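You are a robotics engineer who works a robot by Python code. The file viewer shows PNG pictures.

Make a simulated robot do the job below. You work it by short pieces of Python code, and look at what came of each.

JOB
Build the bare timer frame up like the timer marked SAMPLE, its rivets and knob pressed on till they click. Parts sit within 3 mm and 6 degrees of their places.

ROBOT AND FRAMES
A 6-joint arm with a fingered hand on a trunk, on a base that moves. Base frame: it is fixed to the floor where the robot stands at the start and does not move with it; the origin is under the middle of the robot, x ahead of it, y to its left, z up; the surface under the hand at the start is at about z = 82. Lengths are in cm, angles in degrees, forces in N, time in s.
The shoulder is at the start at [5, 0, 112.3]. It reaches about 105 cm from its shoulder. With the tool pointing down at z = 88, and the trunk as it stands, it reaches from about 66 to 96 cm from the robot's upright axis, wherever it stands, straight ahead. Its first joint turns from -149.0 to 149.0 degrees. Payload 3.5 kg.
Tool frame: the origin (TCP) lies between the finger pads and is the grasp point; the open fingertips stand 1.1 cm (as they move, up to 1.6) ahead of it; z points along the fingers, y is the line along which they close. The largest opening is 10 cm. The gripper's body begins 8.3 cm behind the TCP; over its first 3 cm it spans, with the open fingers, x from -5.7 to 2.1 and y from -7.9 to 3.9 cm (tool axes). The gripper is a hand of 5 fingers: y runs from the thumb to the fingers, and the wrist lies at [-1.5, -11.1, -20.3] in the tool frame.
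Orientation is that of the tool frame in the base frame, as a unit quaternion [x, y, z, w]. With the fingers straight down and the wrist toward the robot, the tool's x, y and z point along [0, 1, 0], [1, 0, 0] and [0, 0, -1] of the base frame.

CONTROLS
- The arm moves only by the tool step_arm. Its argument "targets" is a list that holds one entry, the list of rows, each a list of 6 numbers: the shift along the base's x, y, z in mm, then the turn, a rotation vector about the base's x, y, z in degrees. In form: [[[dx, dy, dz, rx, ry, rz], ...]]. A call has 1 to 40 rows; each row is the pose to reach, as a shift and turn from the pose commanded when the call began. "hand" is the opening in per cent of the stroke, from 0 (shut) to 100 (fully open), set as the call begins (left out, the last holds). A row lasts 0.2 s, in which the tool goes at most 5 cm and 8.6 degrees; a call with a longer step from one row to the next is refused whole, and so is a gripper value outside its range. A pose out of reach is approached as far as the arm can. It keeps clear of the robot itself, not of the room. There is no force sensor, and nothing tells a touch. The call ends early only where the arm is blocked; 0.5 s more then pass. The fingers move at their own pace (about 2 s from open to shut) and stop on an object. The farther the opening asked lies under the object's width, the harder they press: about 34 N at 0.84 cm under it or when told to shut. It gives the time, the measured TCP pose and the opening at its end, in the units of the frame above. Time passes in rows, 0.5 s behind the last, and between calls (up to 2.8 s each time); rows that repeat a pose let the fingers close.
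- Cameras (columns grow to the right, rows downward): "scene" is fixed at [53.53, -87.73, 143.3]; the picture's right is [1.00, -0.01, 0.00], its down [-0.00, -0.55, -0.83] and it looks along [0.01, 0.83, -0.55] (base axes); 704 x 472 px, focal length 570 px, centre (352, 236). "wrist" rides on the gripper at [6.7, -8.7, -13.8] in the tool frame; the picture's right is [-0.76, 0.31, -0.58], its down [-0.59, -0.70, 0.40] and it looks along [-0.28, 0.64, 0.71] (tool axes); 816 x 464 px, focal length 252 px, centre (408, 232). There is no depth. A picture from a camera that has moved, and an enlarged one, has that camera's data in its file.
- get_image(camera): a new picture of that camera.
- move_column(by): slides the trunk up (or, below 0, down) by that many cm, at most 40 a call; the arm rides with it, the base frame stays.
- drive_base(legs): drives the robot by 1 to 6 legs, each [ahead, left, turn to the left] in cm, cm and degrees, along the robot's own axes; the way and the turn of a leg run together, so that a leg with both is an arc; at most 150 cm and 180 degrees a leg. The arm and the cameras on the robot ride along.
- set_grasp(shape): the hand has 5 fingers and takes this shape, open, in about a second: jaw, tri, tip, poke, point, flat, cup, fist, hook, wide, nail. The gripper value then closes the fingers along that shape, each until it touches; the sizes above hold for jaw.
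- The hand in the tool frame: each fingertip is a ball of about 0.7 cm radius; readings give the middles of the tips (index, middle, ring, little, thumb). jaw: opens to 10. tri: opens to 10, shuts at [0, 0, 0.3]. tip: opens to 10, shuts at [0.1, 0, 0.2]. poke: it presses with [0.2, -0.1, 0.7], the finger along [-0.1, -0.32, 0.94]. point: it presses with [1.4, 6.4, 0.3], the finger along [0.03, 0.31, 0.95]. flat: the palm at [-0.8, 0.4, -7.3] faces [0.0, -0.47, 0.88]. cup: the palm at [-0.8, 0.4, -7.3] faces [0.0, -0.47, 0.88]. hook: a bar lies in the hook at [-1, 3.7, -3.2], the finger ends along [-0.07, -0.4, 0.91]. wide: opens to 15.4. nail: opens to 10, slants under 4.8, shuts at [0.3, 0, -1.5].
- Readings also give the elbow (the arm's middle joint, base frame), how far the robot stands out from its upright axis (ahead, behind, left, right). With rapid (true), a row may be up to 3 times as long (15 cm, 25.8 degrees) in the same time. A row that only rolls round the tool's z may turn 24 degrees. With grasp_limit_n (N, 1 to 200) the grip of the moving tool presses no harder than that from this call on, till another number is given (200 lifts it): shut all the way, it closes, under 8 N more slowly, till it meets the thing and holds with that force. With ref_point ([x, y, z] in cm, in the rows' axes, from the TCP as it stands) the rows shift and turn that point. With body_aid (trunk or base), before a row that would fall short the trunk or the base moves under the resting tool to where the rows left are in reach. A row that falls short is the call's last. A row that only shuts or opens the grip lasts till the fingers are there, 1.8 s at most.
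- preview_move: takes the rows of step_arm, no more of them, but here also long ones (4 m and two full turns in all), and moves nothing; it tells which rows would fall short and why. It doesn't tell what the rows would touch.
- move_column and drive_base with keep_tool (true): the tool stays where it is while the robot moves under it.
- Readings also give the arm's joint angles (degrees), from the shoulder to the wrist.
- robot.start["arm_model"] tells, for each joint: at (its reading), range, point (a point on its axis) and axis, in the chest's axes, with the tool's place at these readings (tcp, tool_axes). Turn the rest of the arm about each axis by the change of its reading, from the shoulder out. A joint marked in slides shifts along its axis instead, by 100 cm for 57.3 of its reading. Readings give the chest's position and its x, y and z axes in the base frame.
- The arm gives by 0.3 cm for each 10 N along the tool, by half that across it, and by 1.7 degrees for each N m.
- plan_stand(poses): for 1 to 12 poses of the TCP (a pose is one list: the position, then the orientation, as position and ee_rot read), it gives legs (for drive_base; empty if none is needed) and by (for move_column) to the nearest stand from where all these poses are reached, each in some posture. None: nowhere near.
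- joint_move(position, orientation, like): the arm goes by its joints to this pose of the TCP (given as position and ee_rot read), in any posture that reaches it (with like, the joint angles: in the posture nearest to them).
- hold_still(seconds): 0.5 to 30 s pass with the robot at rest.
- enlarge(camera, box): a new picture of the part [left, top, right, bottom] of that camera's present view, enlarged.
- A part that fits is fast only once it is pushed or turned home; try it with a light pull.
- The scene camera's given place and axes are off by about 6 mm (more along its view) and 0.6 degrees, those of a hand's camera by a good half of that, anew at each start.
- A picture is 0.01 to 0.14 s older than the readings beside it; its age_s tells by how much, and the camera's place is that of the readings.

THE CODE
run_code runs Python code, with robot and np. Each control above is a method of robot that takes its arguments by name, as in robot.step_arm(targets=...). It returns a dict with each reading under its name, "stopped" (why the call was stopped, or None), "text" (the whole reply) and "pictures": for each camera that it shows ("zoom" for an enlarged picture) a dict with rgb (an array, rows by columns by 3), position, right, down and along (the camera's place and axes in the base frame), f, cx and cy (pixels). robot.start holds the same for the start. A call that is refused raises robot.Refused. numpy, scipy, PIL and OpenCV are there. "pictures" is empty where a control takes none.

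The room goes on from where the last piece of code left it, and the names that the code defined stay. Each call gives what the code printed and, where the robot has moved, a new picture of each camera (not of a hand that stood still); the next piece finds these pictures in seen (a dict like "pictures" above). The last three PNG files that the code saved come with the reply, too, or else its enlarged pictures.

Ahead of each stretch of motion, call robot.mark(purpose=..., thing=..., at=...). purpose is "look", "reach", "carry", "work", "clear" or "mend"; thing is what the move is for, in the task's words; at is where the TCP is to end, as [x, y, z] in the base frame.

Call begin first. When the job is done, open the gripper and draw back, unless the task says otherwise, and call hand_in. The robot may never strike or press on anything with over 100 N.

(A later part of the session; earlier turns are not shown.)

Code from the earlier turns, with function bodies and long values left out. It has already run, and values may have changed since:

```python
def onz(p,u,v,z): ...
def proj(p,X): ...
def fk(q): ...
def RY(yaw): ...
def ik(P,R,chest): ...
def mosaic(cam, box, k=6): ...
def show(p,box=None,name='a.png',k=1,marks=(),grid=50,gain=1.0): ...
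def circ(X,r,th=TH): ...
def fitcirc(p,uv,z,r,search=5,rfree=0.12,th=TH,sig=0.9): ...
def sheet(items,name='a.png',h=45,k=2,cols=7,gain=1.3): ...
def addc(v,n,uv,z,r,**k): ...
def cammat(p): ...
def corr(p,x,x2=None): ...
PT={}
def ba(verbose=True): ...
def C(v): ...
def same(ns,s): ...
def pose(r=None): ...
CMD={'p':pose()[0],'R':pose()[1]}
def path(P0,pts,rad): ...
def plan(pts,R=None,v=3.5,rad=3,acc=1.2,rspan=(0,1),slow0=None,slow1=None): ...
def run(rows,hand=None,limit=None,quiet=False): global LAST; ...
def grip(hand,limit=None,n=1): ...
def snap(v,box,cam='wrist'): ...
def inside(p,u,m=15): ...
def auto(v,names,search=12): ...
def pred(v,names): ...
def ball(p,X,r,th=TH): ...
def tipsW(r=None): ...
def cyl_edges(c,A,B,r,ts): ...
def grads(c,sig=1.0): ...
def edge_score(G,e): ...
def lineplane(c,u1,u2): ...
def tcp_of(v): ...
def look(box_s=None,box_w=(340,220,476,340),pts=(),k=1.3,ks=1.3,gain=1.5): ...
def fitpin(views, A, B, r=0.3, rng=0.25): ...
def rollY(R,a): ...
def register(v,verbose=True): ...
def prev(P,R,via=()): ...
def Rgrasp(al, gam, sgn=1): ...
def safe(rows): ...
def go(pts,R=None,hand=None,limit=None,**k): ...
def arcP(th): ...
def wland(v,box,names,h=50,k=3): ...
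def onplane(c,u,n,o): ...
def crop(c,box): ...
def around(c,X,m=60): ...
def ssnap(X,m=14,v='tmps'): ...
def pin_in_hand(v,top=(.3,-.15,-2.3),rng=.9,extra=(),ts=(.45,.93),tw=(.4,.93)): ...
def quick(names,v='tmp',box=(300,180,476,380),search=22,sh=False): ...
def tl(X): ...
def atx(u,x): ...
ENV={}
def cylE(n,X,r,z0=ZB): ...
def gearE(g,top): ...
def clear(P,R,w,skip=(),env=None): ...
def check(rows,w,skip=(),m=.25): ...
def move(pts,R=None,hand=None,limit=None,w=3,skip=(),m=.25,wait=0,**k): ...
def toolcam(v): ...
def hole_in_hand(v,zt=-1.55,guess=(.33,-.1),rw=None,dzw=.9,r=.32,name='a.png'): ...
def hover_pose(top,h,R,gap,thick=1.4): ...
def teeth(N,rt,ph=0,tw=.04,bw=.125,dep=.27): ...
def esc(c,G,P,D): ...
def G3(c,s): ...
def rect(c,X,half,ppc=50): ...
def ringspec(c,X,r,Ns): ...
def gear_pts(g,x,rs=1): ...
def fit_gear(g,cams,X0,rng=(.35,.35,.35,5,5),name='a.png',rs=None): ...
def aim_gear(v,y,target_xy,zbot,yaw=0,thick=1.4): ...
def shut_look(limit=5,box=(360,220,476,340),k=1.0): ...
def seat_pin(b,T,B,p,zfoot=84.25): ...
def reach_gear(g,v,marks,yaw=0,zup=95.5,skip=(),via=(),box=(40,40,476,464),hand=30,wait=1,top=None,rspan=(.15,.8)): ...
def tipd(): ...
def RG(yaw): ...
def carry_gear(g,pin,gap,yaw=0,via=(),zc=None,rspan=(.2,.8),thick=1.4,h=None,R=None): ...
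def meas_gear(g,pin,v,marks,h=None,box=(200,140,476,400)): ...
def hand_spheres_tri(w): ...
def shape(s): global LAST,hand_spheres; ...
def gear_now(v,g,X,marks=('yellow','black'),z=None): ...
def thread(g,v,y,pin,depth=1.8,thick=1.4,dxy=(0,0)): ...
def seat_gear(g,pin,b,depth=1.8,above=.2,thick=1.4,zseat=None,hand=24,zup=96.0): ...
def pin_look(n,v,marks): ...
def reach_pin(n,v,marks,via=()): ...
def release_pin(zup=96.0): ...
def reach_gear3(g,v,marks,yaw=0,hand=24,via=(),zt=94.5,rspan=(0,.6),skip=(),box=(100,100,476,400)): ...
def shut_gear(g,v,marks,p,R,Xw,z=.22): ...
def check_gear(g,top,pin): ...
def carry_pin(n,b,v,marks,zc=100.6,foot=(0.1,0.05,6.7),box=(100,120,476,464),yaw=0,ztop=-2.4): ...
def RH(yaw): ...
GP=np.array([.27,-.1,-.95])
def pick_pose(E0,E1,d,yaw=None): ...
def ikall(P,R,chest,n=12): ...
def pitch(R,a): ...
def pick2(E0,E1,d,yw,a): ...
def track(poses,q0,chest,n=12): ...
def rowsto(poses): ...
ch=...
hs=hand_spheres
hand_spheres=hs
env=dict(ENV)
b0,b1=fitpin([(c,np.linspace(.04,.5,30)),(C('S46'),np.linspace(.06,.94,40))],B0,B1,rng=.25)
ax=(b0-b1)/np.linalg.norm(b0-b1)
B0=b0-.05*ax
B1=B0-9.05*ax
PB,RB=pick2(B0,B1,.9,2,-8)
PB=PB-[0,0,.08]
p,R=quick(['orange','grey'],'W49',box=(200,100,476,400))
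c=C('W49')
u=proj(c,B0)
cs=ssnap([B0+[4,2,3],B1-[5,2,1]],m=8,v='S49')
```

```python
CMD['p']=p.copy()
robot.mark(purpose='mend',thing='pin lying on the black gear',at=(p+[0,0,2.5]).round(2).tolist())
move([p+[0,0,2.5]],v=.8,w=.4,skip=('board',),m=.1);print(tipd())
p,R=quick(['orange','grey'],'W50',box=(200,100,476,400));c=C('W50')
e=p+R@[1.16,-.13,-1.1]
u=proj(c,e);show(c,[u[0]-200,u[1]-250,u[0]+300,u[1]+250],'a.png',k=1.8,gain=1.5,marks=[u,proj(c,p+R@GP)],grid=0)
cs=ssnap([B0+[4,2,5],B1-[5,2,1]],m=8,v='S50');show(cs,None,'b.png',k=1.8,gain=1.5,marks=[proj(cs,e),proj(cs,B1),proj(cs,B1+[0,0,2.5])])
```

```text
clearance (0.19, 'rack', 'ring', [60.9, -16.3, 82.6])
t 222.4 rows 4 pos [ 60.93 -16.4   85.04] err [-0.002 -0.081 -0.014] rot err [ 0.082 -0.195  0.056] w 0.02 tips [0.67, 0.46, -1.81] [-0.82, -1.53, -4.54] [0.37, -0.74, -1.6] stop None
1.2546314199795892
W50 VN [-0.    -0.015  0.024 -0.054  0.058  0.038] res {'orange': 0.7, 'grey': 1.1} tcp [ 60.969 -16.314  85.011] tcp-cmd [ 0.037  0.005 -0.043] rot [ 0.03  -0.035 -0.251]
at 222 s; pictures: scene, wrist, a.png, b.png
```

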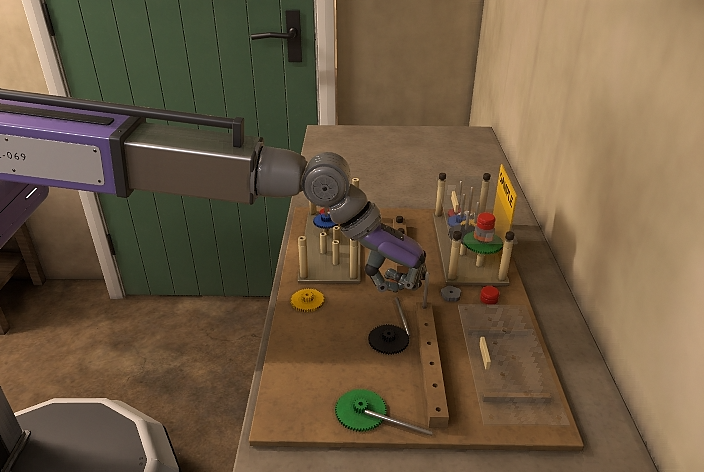

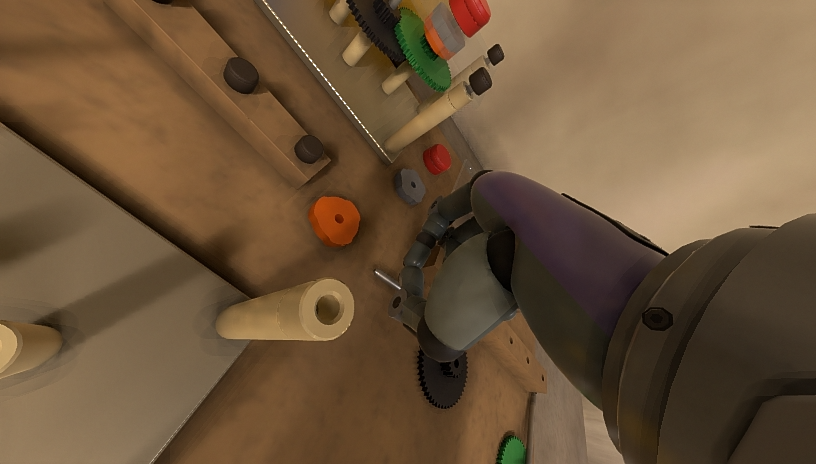

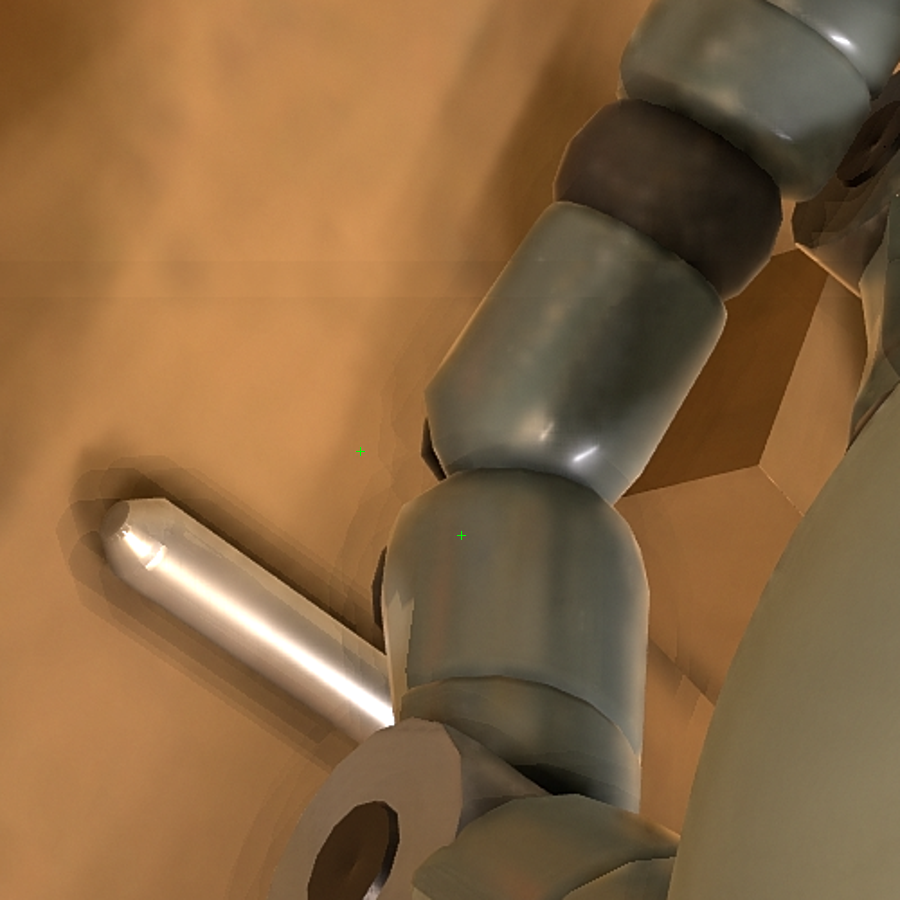

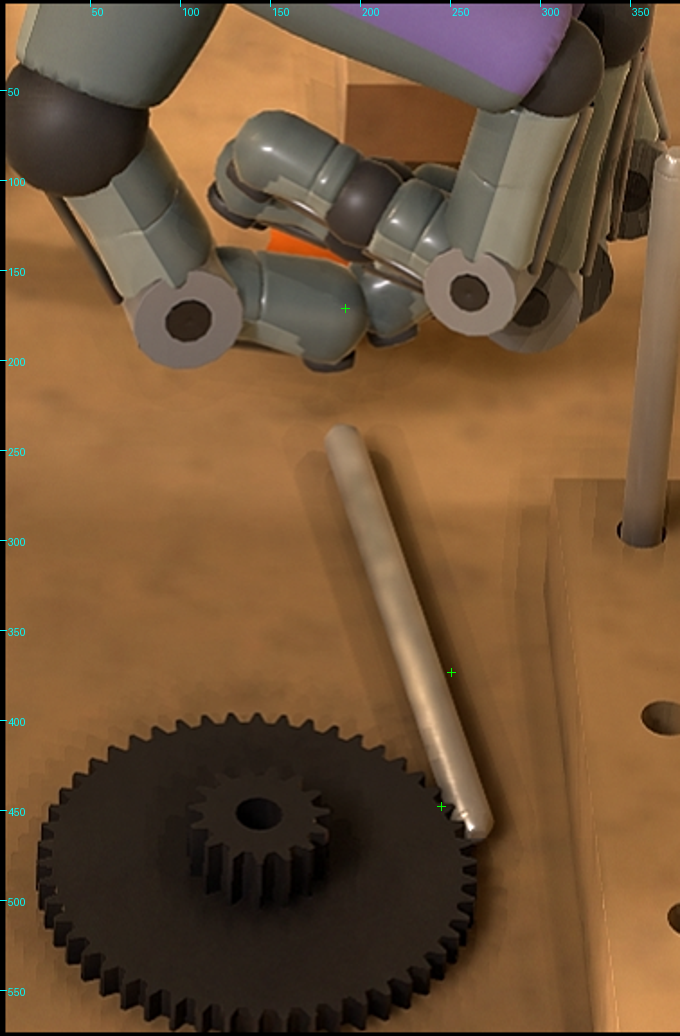

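```python
CMD['p']=p.copy()
u=proj(c,e);uu=np.array([u[0]-200+119/1.8,u[1]-250+516/1.8]);b0=onz(c,*uu,83.5);b1=onz(cs,478/1.8,826/1.8,83.5);print(b0,b1,np.linalg.norm(b0-b1))
f0,f1=fitpin([(c,np.linspace(.04,.22,20)),(cs,np.linspace(.06,.85,40))],b0,b1,rng=.15);ax=(f0-f1)/np.linalg.norm(f0-f1)
B0=f0+ax*((b0-f0)@ax);B1=B0-9.05*ax;print(B0,B1,np.degrees(np.arctan2(ax[1],ax[0])))
PB,RB=pick2(B0,B1,1.0,4,-11.5);print(PB,clear(PB,RB,1.6,skip=('board',)))
def axis_pose(G,head,a=0):
    Rr=pitch(RY(head-90),a);return np.array(G,float)-Rr@GP,Rr
for E,hd in(((57,-12.8),110),((56.6,-13.0),112)):
    axn=np.array([np.cos(np.radians(hd)),np.sin(np.radians(hd)),0]);E=np.r_[E,83.5]
    P1,R1=axis_pose(E-axn*1.0+[0,0,.35],hd-3,-6);P2,R2=axis_pose(E-axn*4.2,hd,0)
    print(E,hd,clear(P1,R1,1.6,skip=('board',)),clear(P2,R2,1.6,skip=('board',)),'far end to gear',np.linalg.norm((E-9.05*axn-PT['black'])[:2]))
for b,extra,L in(('b6',[],4.2),('b6',['b4'],4.2),('b5',['b6'],4.2),('b5',['b4','b6'],4.2),('b6',['b5'],4.2)):
    env=dict(ENV)
    for e_ in extra: env['pin'+e_[1]]=('c',np.r_[PT[e_][:2],93.07],.3,83.2)
    print(b,extra,L,[(yw,)+clear(PT[b]+[0,0,L]-RH(yw)@GP,RH(yw),1.5,env=env)[:2] for yw in(-120,-115,-110,-105,-100,-90,-80,-70,-40,-30,-20)])
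```

```text
[ 60.851 -15.014  83.5  ] [ 62.121 -23.773  83.5  ] 8.85044210503928
[ 60.817 -15.019  83.5  ] [ 62.092 -23.979  83.5  ] 98.09784442186888
[ 61.089 -16.455  82.623] (0.24, 'r0', 'little')
[ 57.  -12.8  83.5] 110 (0.61, 'orange', 'index') (0.54, 'rack', 'ring') far end to gear 3.597610777317443
[ 56.6 -13.   83.5] 112 (0.77, 'orange', 'index') (0.72, 'rack', 'ring') far end to gear 3.481983871909347
b6 [] 4.2 [(-120, -0.56, 'pFL'), (-115, 0.56, 'b5'), (-110, 0.55, 'pNL'), (-105, 0.16, 'pNL'), (-100, -0.27, 'pNL'), (-90, -1.13, 'pNL'), (-80, -1.46, 'pNL'), (-70, -1.17, 'pNL'), (-40, -0.15, 'pNL'), (-30, -0.88, 'pNL'), (-20, -1.09, 'pNL')]
b6 ['b4'] 4.2 [(-120, -0.56, 'pFL'), (-115, 0.26, 'pin4'), (-110, 0.55, 'pNL'), (-105, 0.16, 'pNL'), (-100, -0.27, 'pNL'), (-90, -1.13, 'pNL'), (-80, -1.46, 'pNL'), (-70, -1.17, 'pNL'), (-40, -0.15, 'pNL'), (-30, -0.88, 'pNL'), (-20, -1.09, 'pNL')]
b5 ['b6'] 4.2 [(-120, -0.22, 'pin3'), (-115, 0.19, 'pin3'), (-110, 0.57, 'pin3'), (-105, 0.91, 'pin3'), (-100, 1.22, 'pin3'), (-90, 1.2, 'pNL'), (-80, 1.1, 'pNL'), (-70, 0.74, 'pNL'), (-40, -1.27, 'pNL'), (-30, -2.07, 'pNL'), (-20, -1.54, 'pNL')]
b5 ['b4', 'b6'] 4.2 [(-120, -0.22, 'pin3'), (-115, 0.19, 'pin3'), (-110, 0.57, 'pin3'), (-105, 0.91, 'pin3'), (-100, 1.22, 'pin3'), (-90, 1.2, 'pNL'), (-80, 1.1, 'pNL'), (-70, 0.74, 'pNL'), (-40, -1.27, 'pNL'), (-30, -2.07, 'pNL'), (-20, -1.54, 'pNL')]
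b6 ['b5'] 4.2 [(-120, -0.59, 'pin5'), (-115, -0.26, 'pin5'), (-110, -0.11, 'pin5'), (-105, 0.12, 'pin5'), (-100, -0.27, 'pNL'), (-90, -1.13, 'pNL'), (-80, -1.46, 'pNL'), (-70, -1.17, 'pNL'), (-40, -0.15, 'pNL'), (-30, -0.88, 'pNL'), (-20, -1.09, 'pNL')]
at 222 s; pictures: none, as the robot has not moved
```

```python
PB=PB-[0.03,0,.08]
robot.mark(purpose='mend',thing='pin lying beside the black gear',at=PB.round(2).tolist())
move([PB],RB,hand=15,wait=1,v=.6,w=1.5,skip=('board',),m=.1)
grip(0,limit=5);print(tipd())
assert tipd()>1.33
hd=112;axn=np.array([np.cos(np.radians(hd)),np.sin(np.radians(hd)),0]);E=np.array([56.6,-13.0,83.5])
P1,R1=axis_pose(E-axn*1.0+[0,0,.25],hd-2,-7)
robot.mark(purpose='mend',thing='pin lying beside the black gear',at=P1.round(2).tolist())
move([PB+[0,0,.35],PB+[-.9,1.6,.35],P1],R1,rad=[.2,1.2],v=.7,w=.4,skip=('board',),m=.1,rspan=(.25,1));print(tipd())
p,R=quick(['orange','grey'],'W51',box=(200,60,476,400),sh=True);c=C('W51')
e=p+R@[1.27,-.1,-1.0]
u=proj(c,e);show(c,[u[0]-200,u[1]-250,u[0]+300,u[1]+250],'a.png',k=1.8,gain=1.5,marks=[u,proj(c,p+R@GP)],grid=0)
cs=ssnap([E+[-4,2,5],B1+[3,-2,-1]],m=8,v='S51');show(cs,None,'b.png',k=1.8,gain=1.5,marks=[proj(cs,e),proj(cs,E-9.05*axn),proj(cs,PT['black'])])
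```

```text
clearance (0.17, 'rack', 'ring', [61.1, -16.5, 82.5])
t 224.8 rows 6 pos [ 61.1  -16.44  82.75] err [0.041 0.015 0.207] rot err [-0.27  -0.168  0.088] w 1.47 tips [0.29, 1.45, -1.48] [-0.8, -1.17, -3.29] [0.24, -1.52, -1.51] stop None
t 226.6 rows 1 pos [ 61.06 -16.46  82.71] err [ 0.001 -0.005  0.167] rot err [-0.2   -0.093  0.003] w 0.0 tips [0.5, 0.57, -1.7] [-0.82, -1.52, -4.02] [0.29, -0.84, -1.63] stop None
1.4272701215957684
clearance (0.17, 'rack', 'ring', [61.1, -16.5, 82.5])
t 228.6 rows 8 pos [ 57.14 -14.36  82.9 ] err [-0.06  -0.106  0.06 ] rot err [-0.238 -0.536  0.032] w 0.0 tips [0.61, 0.39, -1.72] [-0.79, -1.47, -4.74] [0.29, -0.66, -1.57] stop None
1.1078808600206071
W51 VN [-0.009  0.046 -0.017 -0.16  -0.096 -0.277] res {'orange': 0.6} tcp [ 56.954 -14.357  82.55 ] tcp-cmd [-0.246 -0.104 -0.29 ] rot [-0.171 -0.197 -0.128]
at 229 s; pictures: scene, wrist, c.png, a.png, b.png
```

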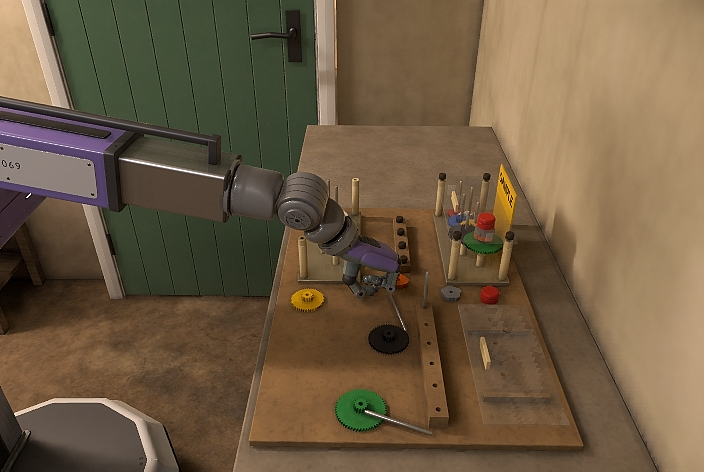

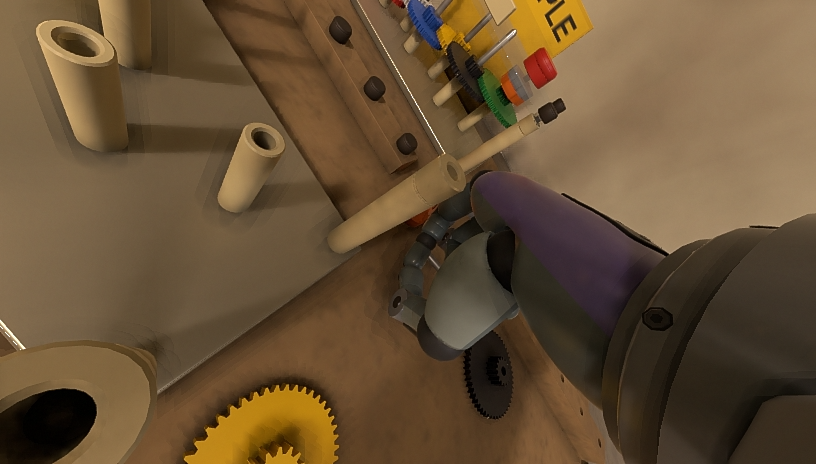

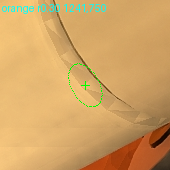

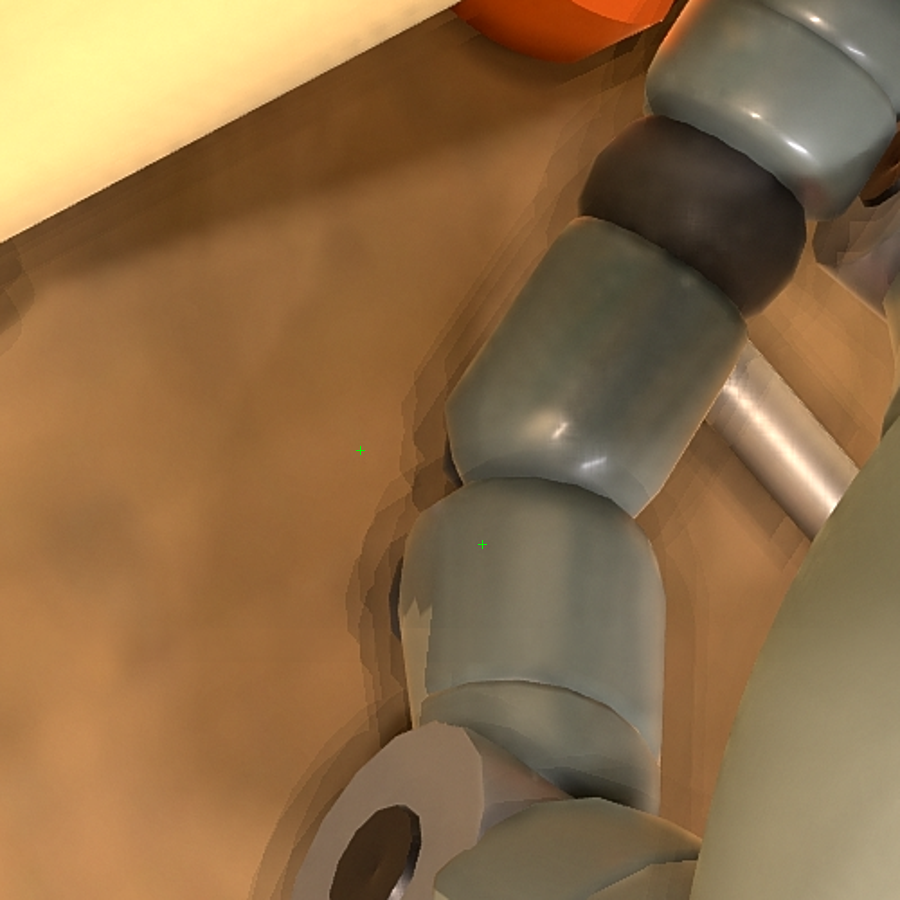

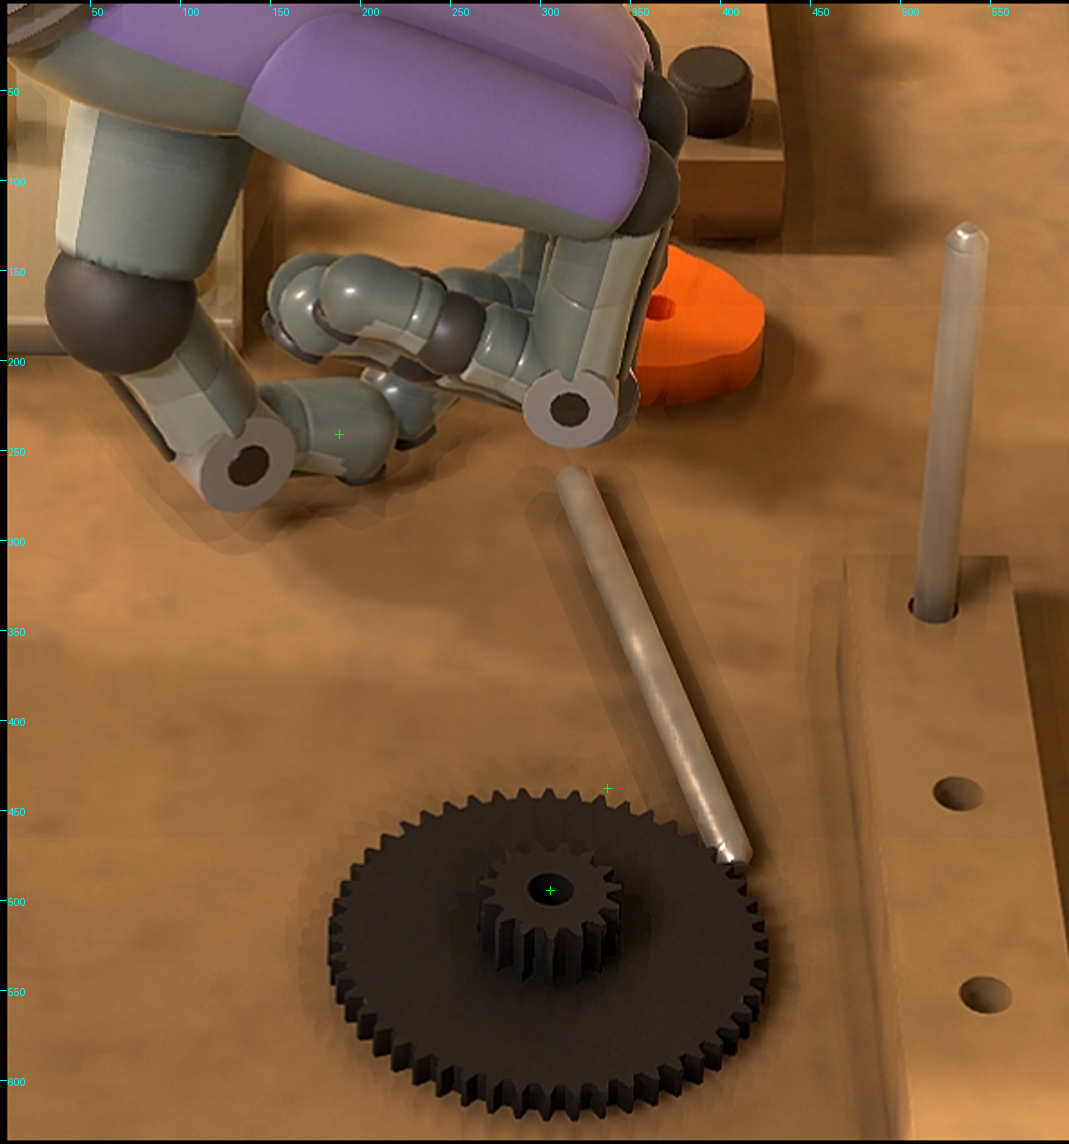

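```python
p,R=quick(['b6','black','pNR'],'W51',box=(140,60,530,440),sh=True);c=C('W51');CMD['p']=p.copy()
b0=onz(cs,571/1.8,481/1.8,83.5);b1=onz(cs,738/1.8,861/1.8,83.5);print(b0,b1,np.linalg.norm(b0-b1))
f0,f1=fitpin([(cs,np.linspace(.06,.85,40))],b0,b1,rng=.15);ax=(f0-f1)/np.linalg.norm(f0-f1)
B1=f1+ax*((b1-f1)@ax);B0=B1+9.05*ax;print(B0,B1,np.degrees(np.arctan2(ax[1],ax[0])))
show(cs,[260,220,480,520],'b.png',k=3,gain=1.5,marks=list(cyl_edges(cs,B0,B1,.3,np.linspace(.03,.97,40)))+[proj(cs,B0),proj(cs,B1)],grid=0)
for d in(1.2,1.6,2.0):
  for yw in(12,18,24):
    print(d,yw,[(a,)+clear(pick2(B0,B1,d,yw,a)[0]-[0,0,.35],pick2(B0,B1,d,yw,a)[1],1.6,skip=('board','blackw'))[:3] for a in(0,-5,-10)])
# the rack's corner, by the scene camera
for uv in((848/1.8,556/1.8),(1007/1.8,556/1.8)): print(onz(cs,*uv,85.5))
```

```text
W51 VN [-0.002 -0.01   0.028 -0.003 -0.039  0.102] res {'b6': 0.4, 'black': 0.3, 'pNR': 0.4} tcp [ 57.128 -14.291  82.939] tcp-cmd [-0.072 -0.037  0.099] rot [-0.164 -0.253 -0.084]
[ 59.922 -14.39   83.5  ] [ 61.747 -22.934  83.5  ] 8.7367252766812
[ 59.9   -14.074  83.5  ] [ 61.703 -22.943  83.5  ] 101.49225539992985
1.2 12 [(0, -0.22, 'rack', 'ring'), (-5, 0.09, 'rack', 'ring'), (-10, 0.42, 'rack', 'ring')]
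1.2 18 [(0, -0.17, 'r0', 'little'), (-5, 0.22, 'r0', 'little'), (-10, 0.67, 'rack', 'ring')]
1.2 24 [(0, -0.38, 'r0', 'little'), (-5, 0.21, 'r0', 'little'), (-10, 0.81, 'orange', 'index')]
1.6 12 [(0, -0.57, 'rack', 'ring'), (-5, -0.22, 'rack', 'ring'), (-10, 0.12, 'rack', 'ring')]
1.6 18 [(0, -0.33, 'rack', 'ring'), (-5, -0.02, 'r0', 'little'), (-10, 0.33, 'rack', 'ring')]
1.6 24 [(0, -0.66, 'r0', 'little'), (-5, -0.14, 'r0', 'little'), (-10, 0.48, 'r0', 'little')]
2.0 12 [(0, -0.65, 'rack', 'ring'), (-5, -0.39, 'rack', 'ring'), (-10, -0.11, 'rack', 'ring')]
2.0 18 [(0, -0.61, 'rack', 'ring'), (-5, -0.27, 'rack', 'ring'), (-10, 0.06, 'rack', 'ring')]
2.0 24 [(0, -0.72, 'r0', 'little'), (-5, -0.44, 'r0', 'little'), (-10, 0.13, 'r0', 'little')]
[ 63.641 -18.594  85.5  ]
[ 65.979 -18.608  85.5  ]
at 229 s; pictures: c.png, b.png
```

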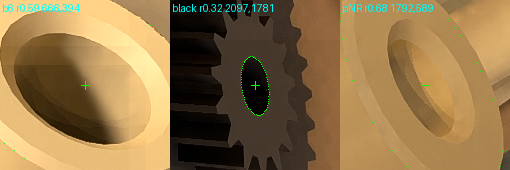

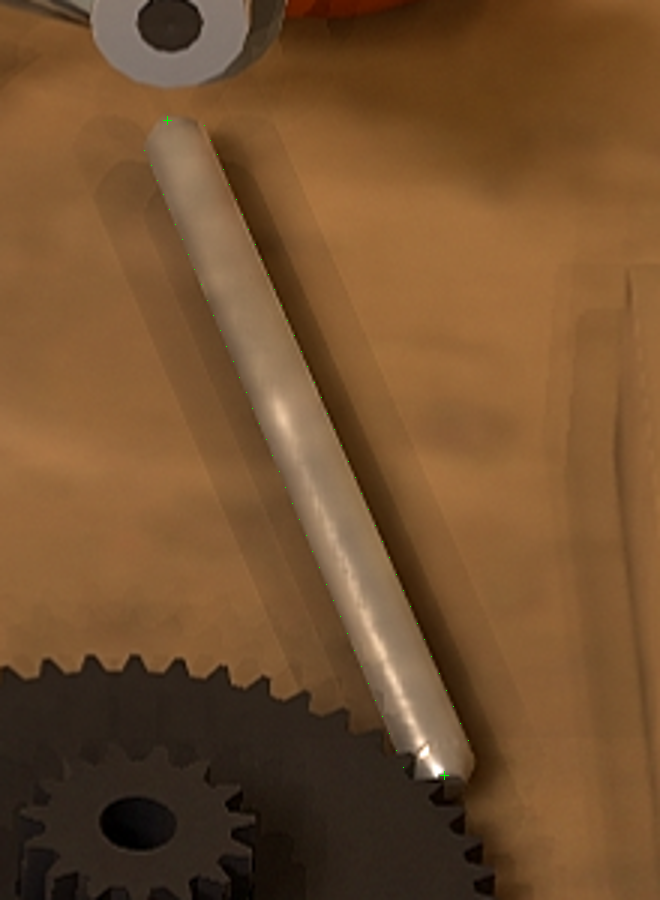

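```python
ENV['rack']=('b',np.array([63.45,-26,83.2]),np.array([66,-18.6,85.5]));ENV['rack2']=('b',np.array([63.0,-40.8,83.2]),np.array([65.8,-26,85.5]))
PB,RB=pick2(B0,B1,1.4,15,-6);PB[2]=82.4;print(PB)
robot.mark(purpose='mend',thing='pin lying beside the black gear',at=PB.round(2).tolist())
p0=CMD['p'].copy()
move([p0+[0,0,.9],np.r_[PB[:2],83.8],PB],RB,hand=15,rad=[.7,.7],v=.9,w=1.5,skip=('board',),m=.1,slow1=(1,.5),rspan=(0,.7))
grip(0,limit=5);print(tipd())
assert tipd()>1.3
hd=110;axn=np.array([np.cos(np.radians(hd)),np.sin(np.radians(hd)),0]);E=np.array([57.1,-12.7,83.5])
P1,R1=axis_pose(E-axn*1.4,hd,-6);P1[2]=82.45
move([np.r_[PB[:2]+[-.8,1.1],82.45],P1],R1,rad=[1],v=.6,w=.4,skip=('board',),m=.1);print(tipd())
p,R=quick(['b6','black','pNR'],'W52',box=(140,60,530,440),sh=True);c=C('W52')
e=p+R@[1.67,-.1,-1.0]
u=proj(c,e);show(c,[u[0]-200,u[1]-250,u[0]+300,u[1]+250],'a.png',k=1.8,gain=1.5,marks=[u,proj(c,p+R@GP)],grid=0)
cs=ssnap([E+[-4,2,5],B1+[3,-2,-1]],m=8,v='S52');show(cs,None,'b.png',k=1.8,gain=1.5,marks=[proj(cs,e),proj(cs,E-9.05*axn),proj(cs,PT['black'])])
```

```text
[ 60.37  -15.776  82.4  ]
clearance (0.29, 'r0', 'little', [60.4, -15.8, 82.8])
t 230.4 rows 8 pos [ 60.43 -15.74  82.61] err [0.06  0.036 0.21 ] rot err [0.187 0.081 0.043] w 1.55 tips [0.36, 1.45, -1.52] [-0.96, -1.21, -3.38] [0.29, -1.52, -1.46] stop None
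t 231.6 rows 1 pos [ 60.44 -15.82  82.45] err [ 0.07  -0.044  0.05 ] rot err [ 0.117 -0.009  0.047] w 0.06 tips [0.49, 0.69, -1.64] [-0.96, -1.21, -3.38] [0.29, -1.0, -1.45] stop None
1.71236678313964
clearance (0.29, 'r0', 'little', [60.4, -15.8, 82.4])
t 233.2 rows 6 pos [ 57.78 -14.27  82.28] err [-0.019  0.057 -0.17 ] rot err [ 0.06   0.08  -0.024] w 0.03 tips [0.55, 0.6, -1.77] [-0.79, -1.59, -4.64] [0.29, -0.92, -1.63] stop None
1.5484185480676729
W52 VN [ 0.057  0.006  0.194  0.042 -0.014 -0.009] res {'b6': 1.4, 'black': 1.6, 'pNR': 1.6} tcp [ 57.74  -14.266  82.484] tcp-cmd [-0.059  0.061  0.034] rot [-0.046  0.083 -0.08 ]
at 233 s; pictures: scene, wrist, c.png, a.png, b.png
```

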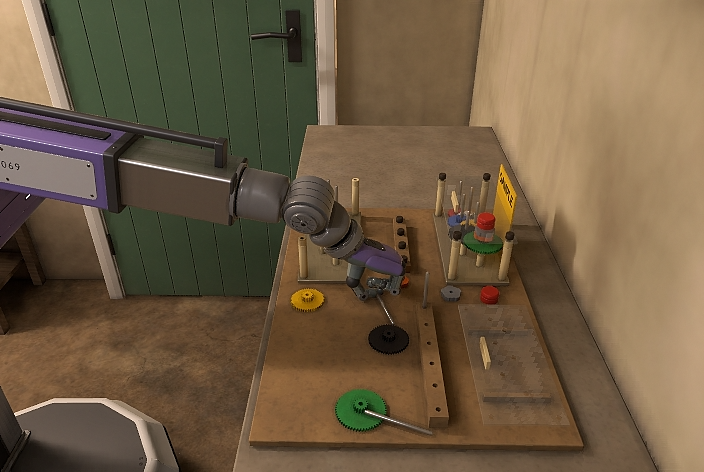

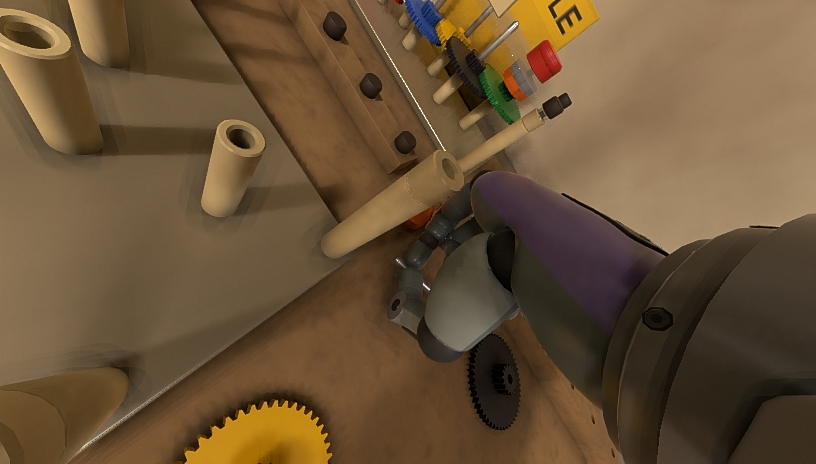

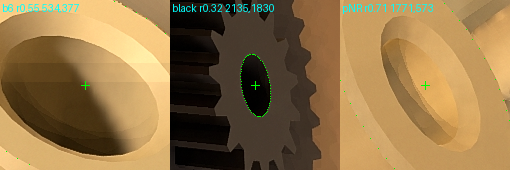

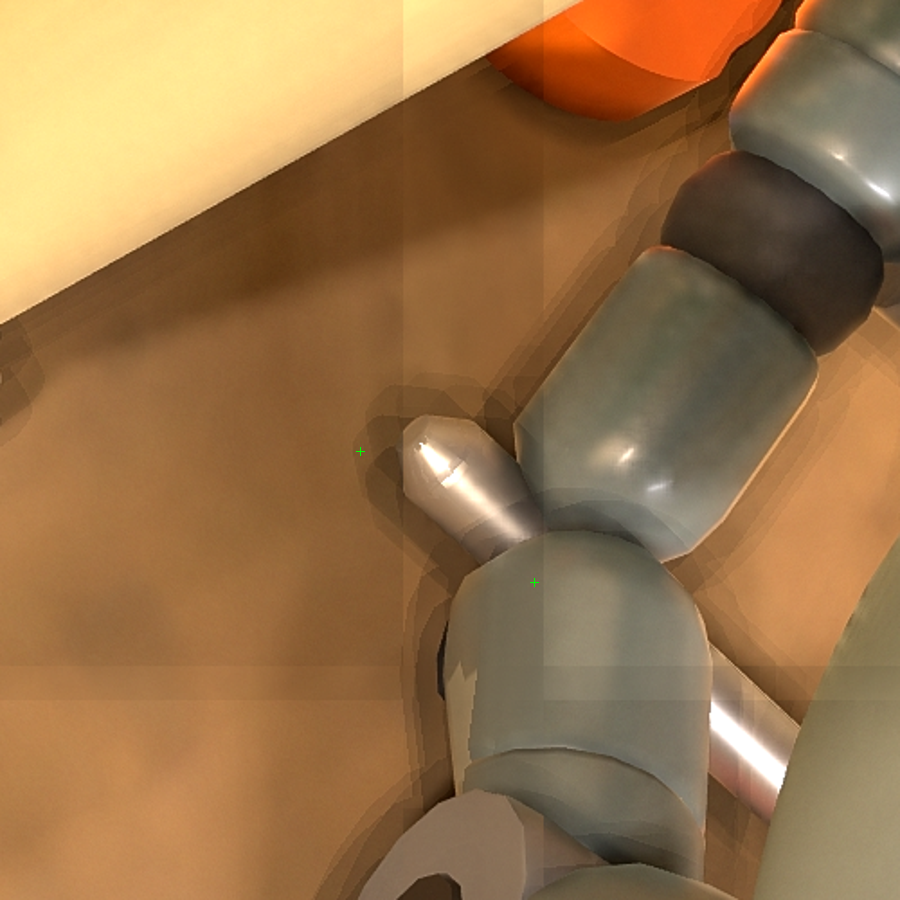

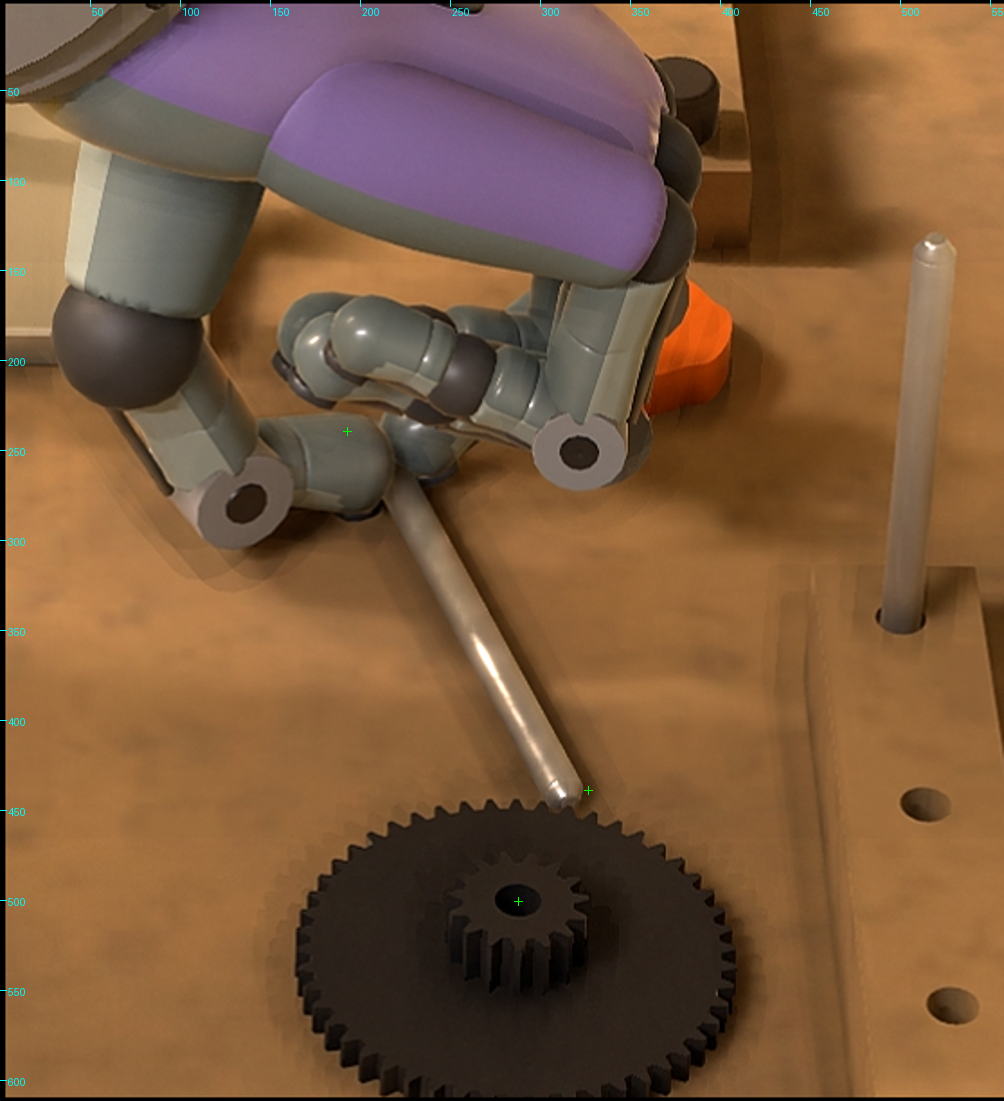

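```python
CMD['p']=p.copy()
b1=onz(cs,565/1.8,797/1.8,83.5);uu=np.array([u[0]-200+416/1.8,u[1]-250+432/1.8]);b0=onz(c,*uu,83.58);print(b0,b1,np.linalg.norm(b0-b1))
f0,f1=fitpin([(cs,np.linspace(.25,.9,40))],b0,b1,rng=.12);ax=(f0-f1)/np.linalg.norm(f0-f1);ax[2]=0;ax/=np.linalg.norm(ax)
B1=f1+ax*((b1-f1)@ax);B0=B1+9.05*ax;hd=np.degrees(np.arctan2(ax[1],ax[0]));print(B0,B1,hd)
PM,RM=axis_pose(B0-4.2*ax,hd,0);PM[2]=82.28;print(PM,clear(PM,RM,1.5,skip=('board',)))
robot.mark(purpose='mend',thing='pin lying on the board',at=PM.round(2).tolist())
move([np.r_[p[:2],82.85],np.r_[PM[:2],82.85],PM],RM,hand=15,wait=2,rad=[.3,.4],v=.8,w=1.5,skip=('board',),m=.1,rspan=(.1,.8))
grip(0,limit=5);print(tipd())
p,R=quick(['b6','black','pNR'],'W53',box=(100,60,530,440),sh=True);c=C('W53')
e=B0
u=proj(c,p+R@GP);show(c,[u[0]-330,u[1]-330,u[0]+230,u[1]+200],'a.png',k=1.6,gain=1.5,marks=[u,proj(c,B0)],grid=0)
cs=ssnap([E+[-4,2,5],B1+[5,-2,-1]],m=8,v='S53');show(cs,None,'b.png',k=1.7,gain=1.5,marks=[proj(cs,B0),proj(cs,B1)])
```

```text
[ 57.246 -12.725  83.58 ] [ 59.847 -21.345  83.5  ] 9.003556953560391
[ 57.26  -12.672  83.5  ] [ 59.874 -21.337  83.5  ] 106.7842965350459
[ 58.647 -16.923  82.28 ] (0.98, 'rack', 'ring')
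clearance (0.25, 'orange', 'index', [57.7, -14.3, 82.5])
t 235.7 rows 7 pos [ 58.78 -17.    82.48] err [ 0.133 -0.077  0.2  ] rot err [ 0.    -0.     0.049] w 1.43 tips [0.43, 1.46, -1.58] [-0.93, -1.17, -3.31] [0.33, -1.46, -1.54] stop None
t 236.5 rows 1 pos [ 58.84 -17.01  82.45] err [ 0.193 -0.087  0.17 ] rot err [ 0.    -0.     0.049] w 0.43 tips [0.52, 0.8, -1.58] [-0.93, -1.17, -3.31] [0.26, -0.98, -1.56] stop None
1.798999722067794
W53 VN [-0.05  -0.036  0.05  -0.003  0.016 -0.057] res {'black': 1.0, 'pNR': 0.4} tcp [ 58.704 -17.047  82.419] tcp-cmd [ 0.058 -0.124  0.139] rot [-0.175 -0.024 -0.109]
at 236 s; pictures: scene, wrist, c.png, a.png, b.png
```

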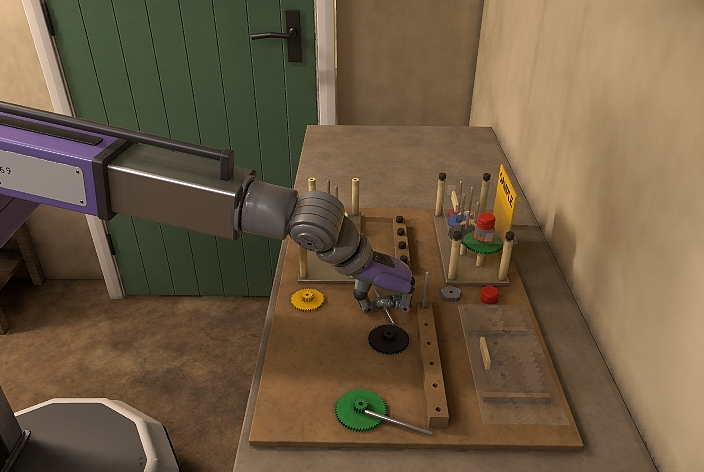

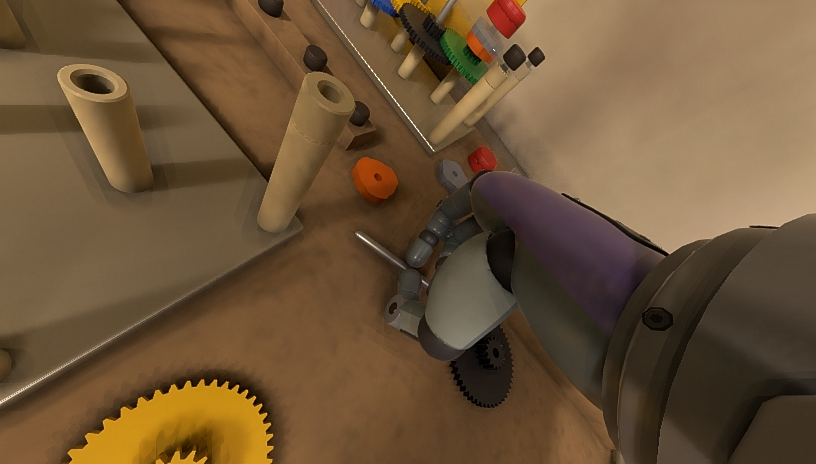

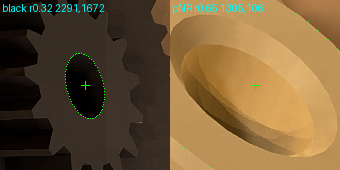

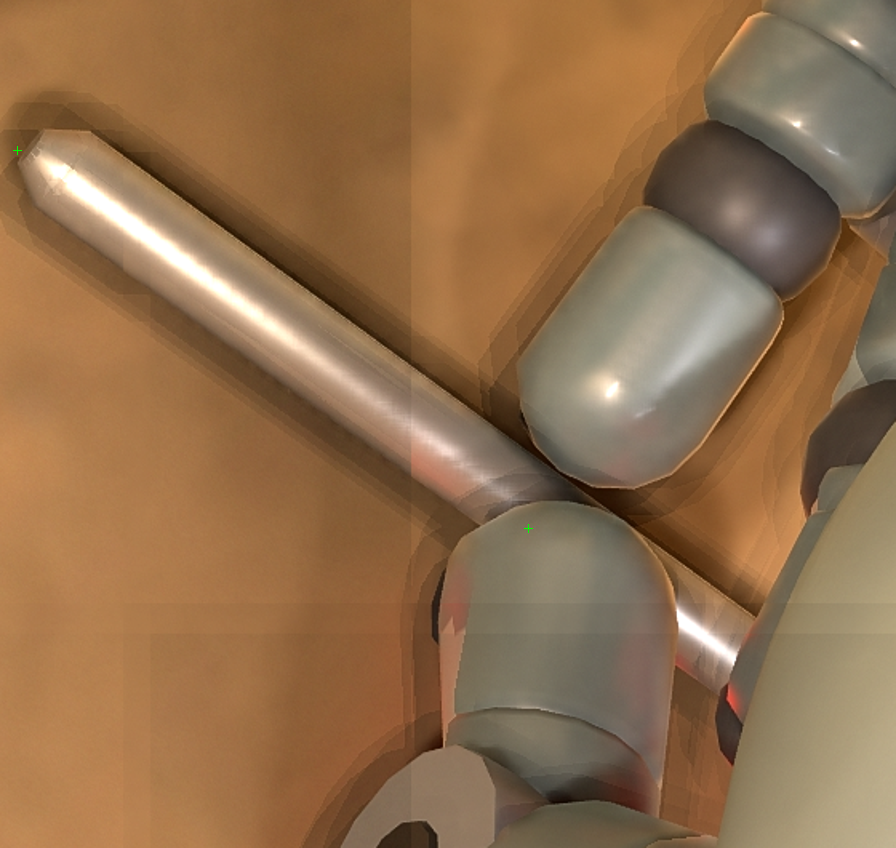

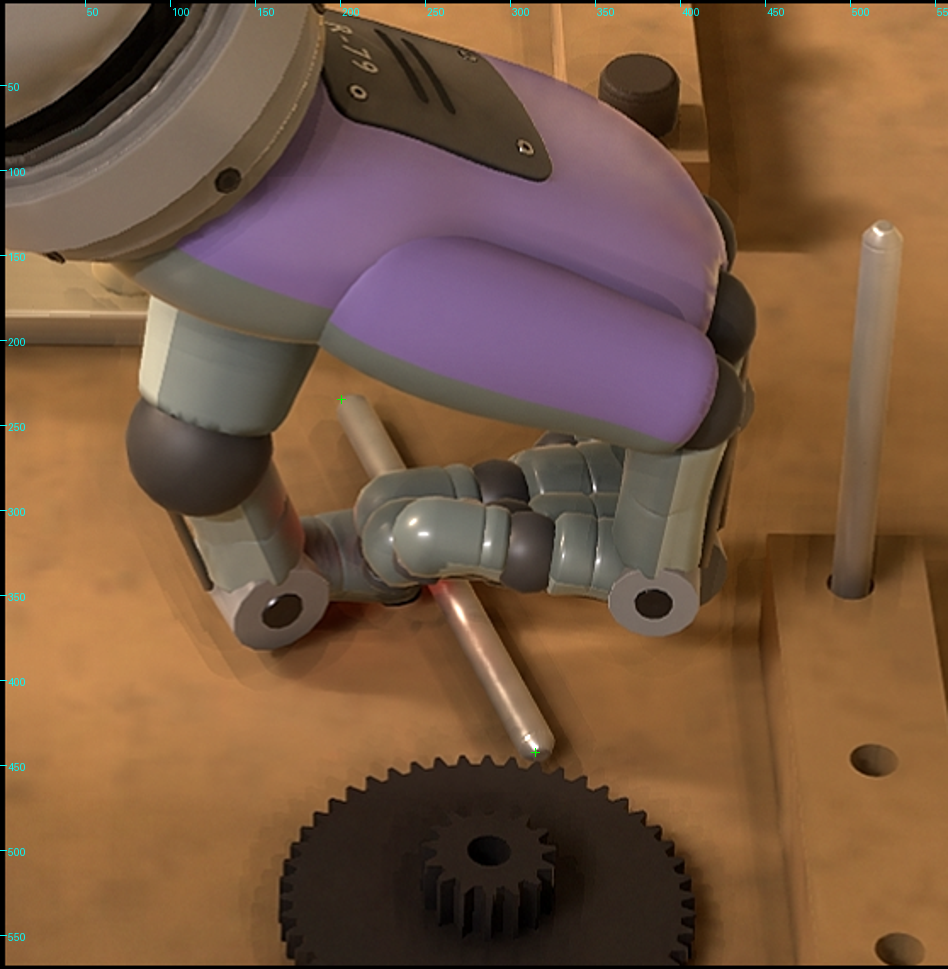

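```python
CMD['p']=p-[0,0,.14]
robot.mark(purpose='mend',thing='pin lying on the board',at=(p+[0,0,2.2]).round(2).tolist())
run([[0,0,z,0,0,0] for z in(.4,.8,1.2,1.6,2.2,4,9,16,23)]);print(tipd())
p,R=quick(['orange','black','pNR'],'W54',box=(100,60,530,440));c=C('W54')
u=proj(c,p+R@GP);show(c,[u[0]-330,u[1]-330,u[0]+230,u[1]+200],'a.png',k=1.6,gain=1.5,marks=[u,proj(c,p+R@(GP+[4.2,0,0]))],grid=0)
cs=ssnap([E+[-4,2,5],B1+[5,-2,-1]],m=8,v='S54');show(cs,None,'b.png',k=1.7,gain=1.5,marks=[proj(cs,p+R@(GP+[4.2,0,0])),proj(cs,p+R@(GP-[4.85,0,0]))])
```

```text
t 238.7 rows 9 pos [ 58.81 -17.01  84.53] err [ 0.106  0.037 -0.049] rot err [ 0.    -0.     0.049] w 0.04 tips [0.43, 0.52, -1.67] [-0.71, -1.65, -4.59] [0.34, -0.96, -1.53] stop None
1.4893287078412207
W54 VN [-0.057 -0.098  0.04  -0.04  -0.1    0.071] res {'orange': 1.2, 'black': 1.1, 'pNR': 0.9} tcp [ 58.676 -17.023  84.582] tcp-cmd [-0.028  0.023  0.003] rot [-0.086 -0.03  -0.008]
at 239 s; pictures: scene, wrist, a.png, b.png
```

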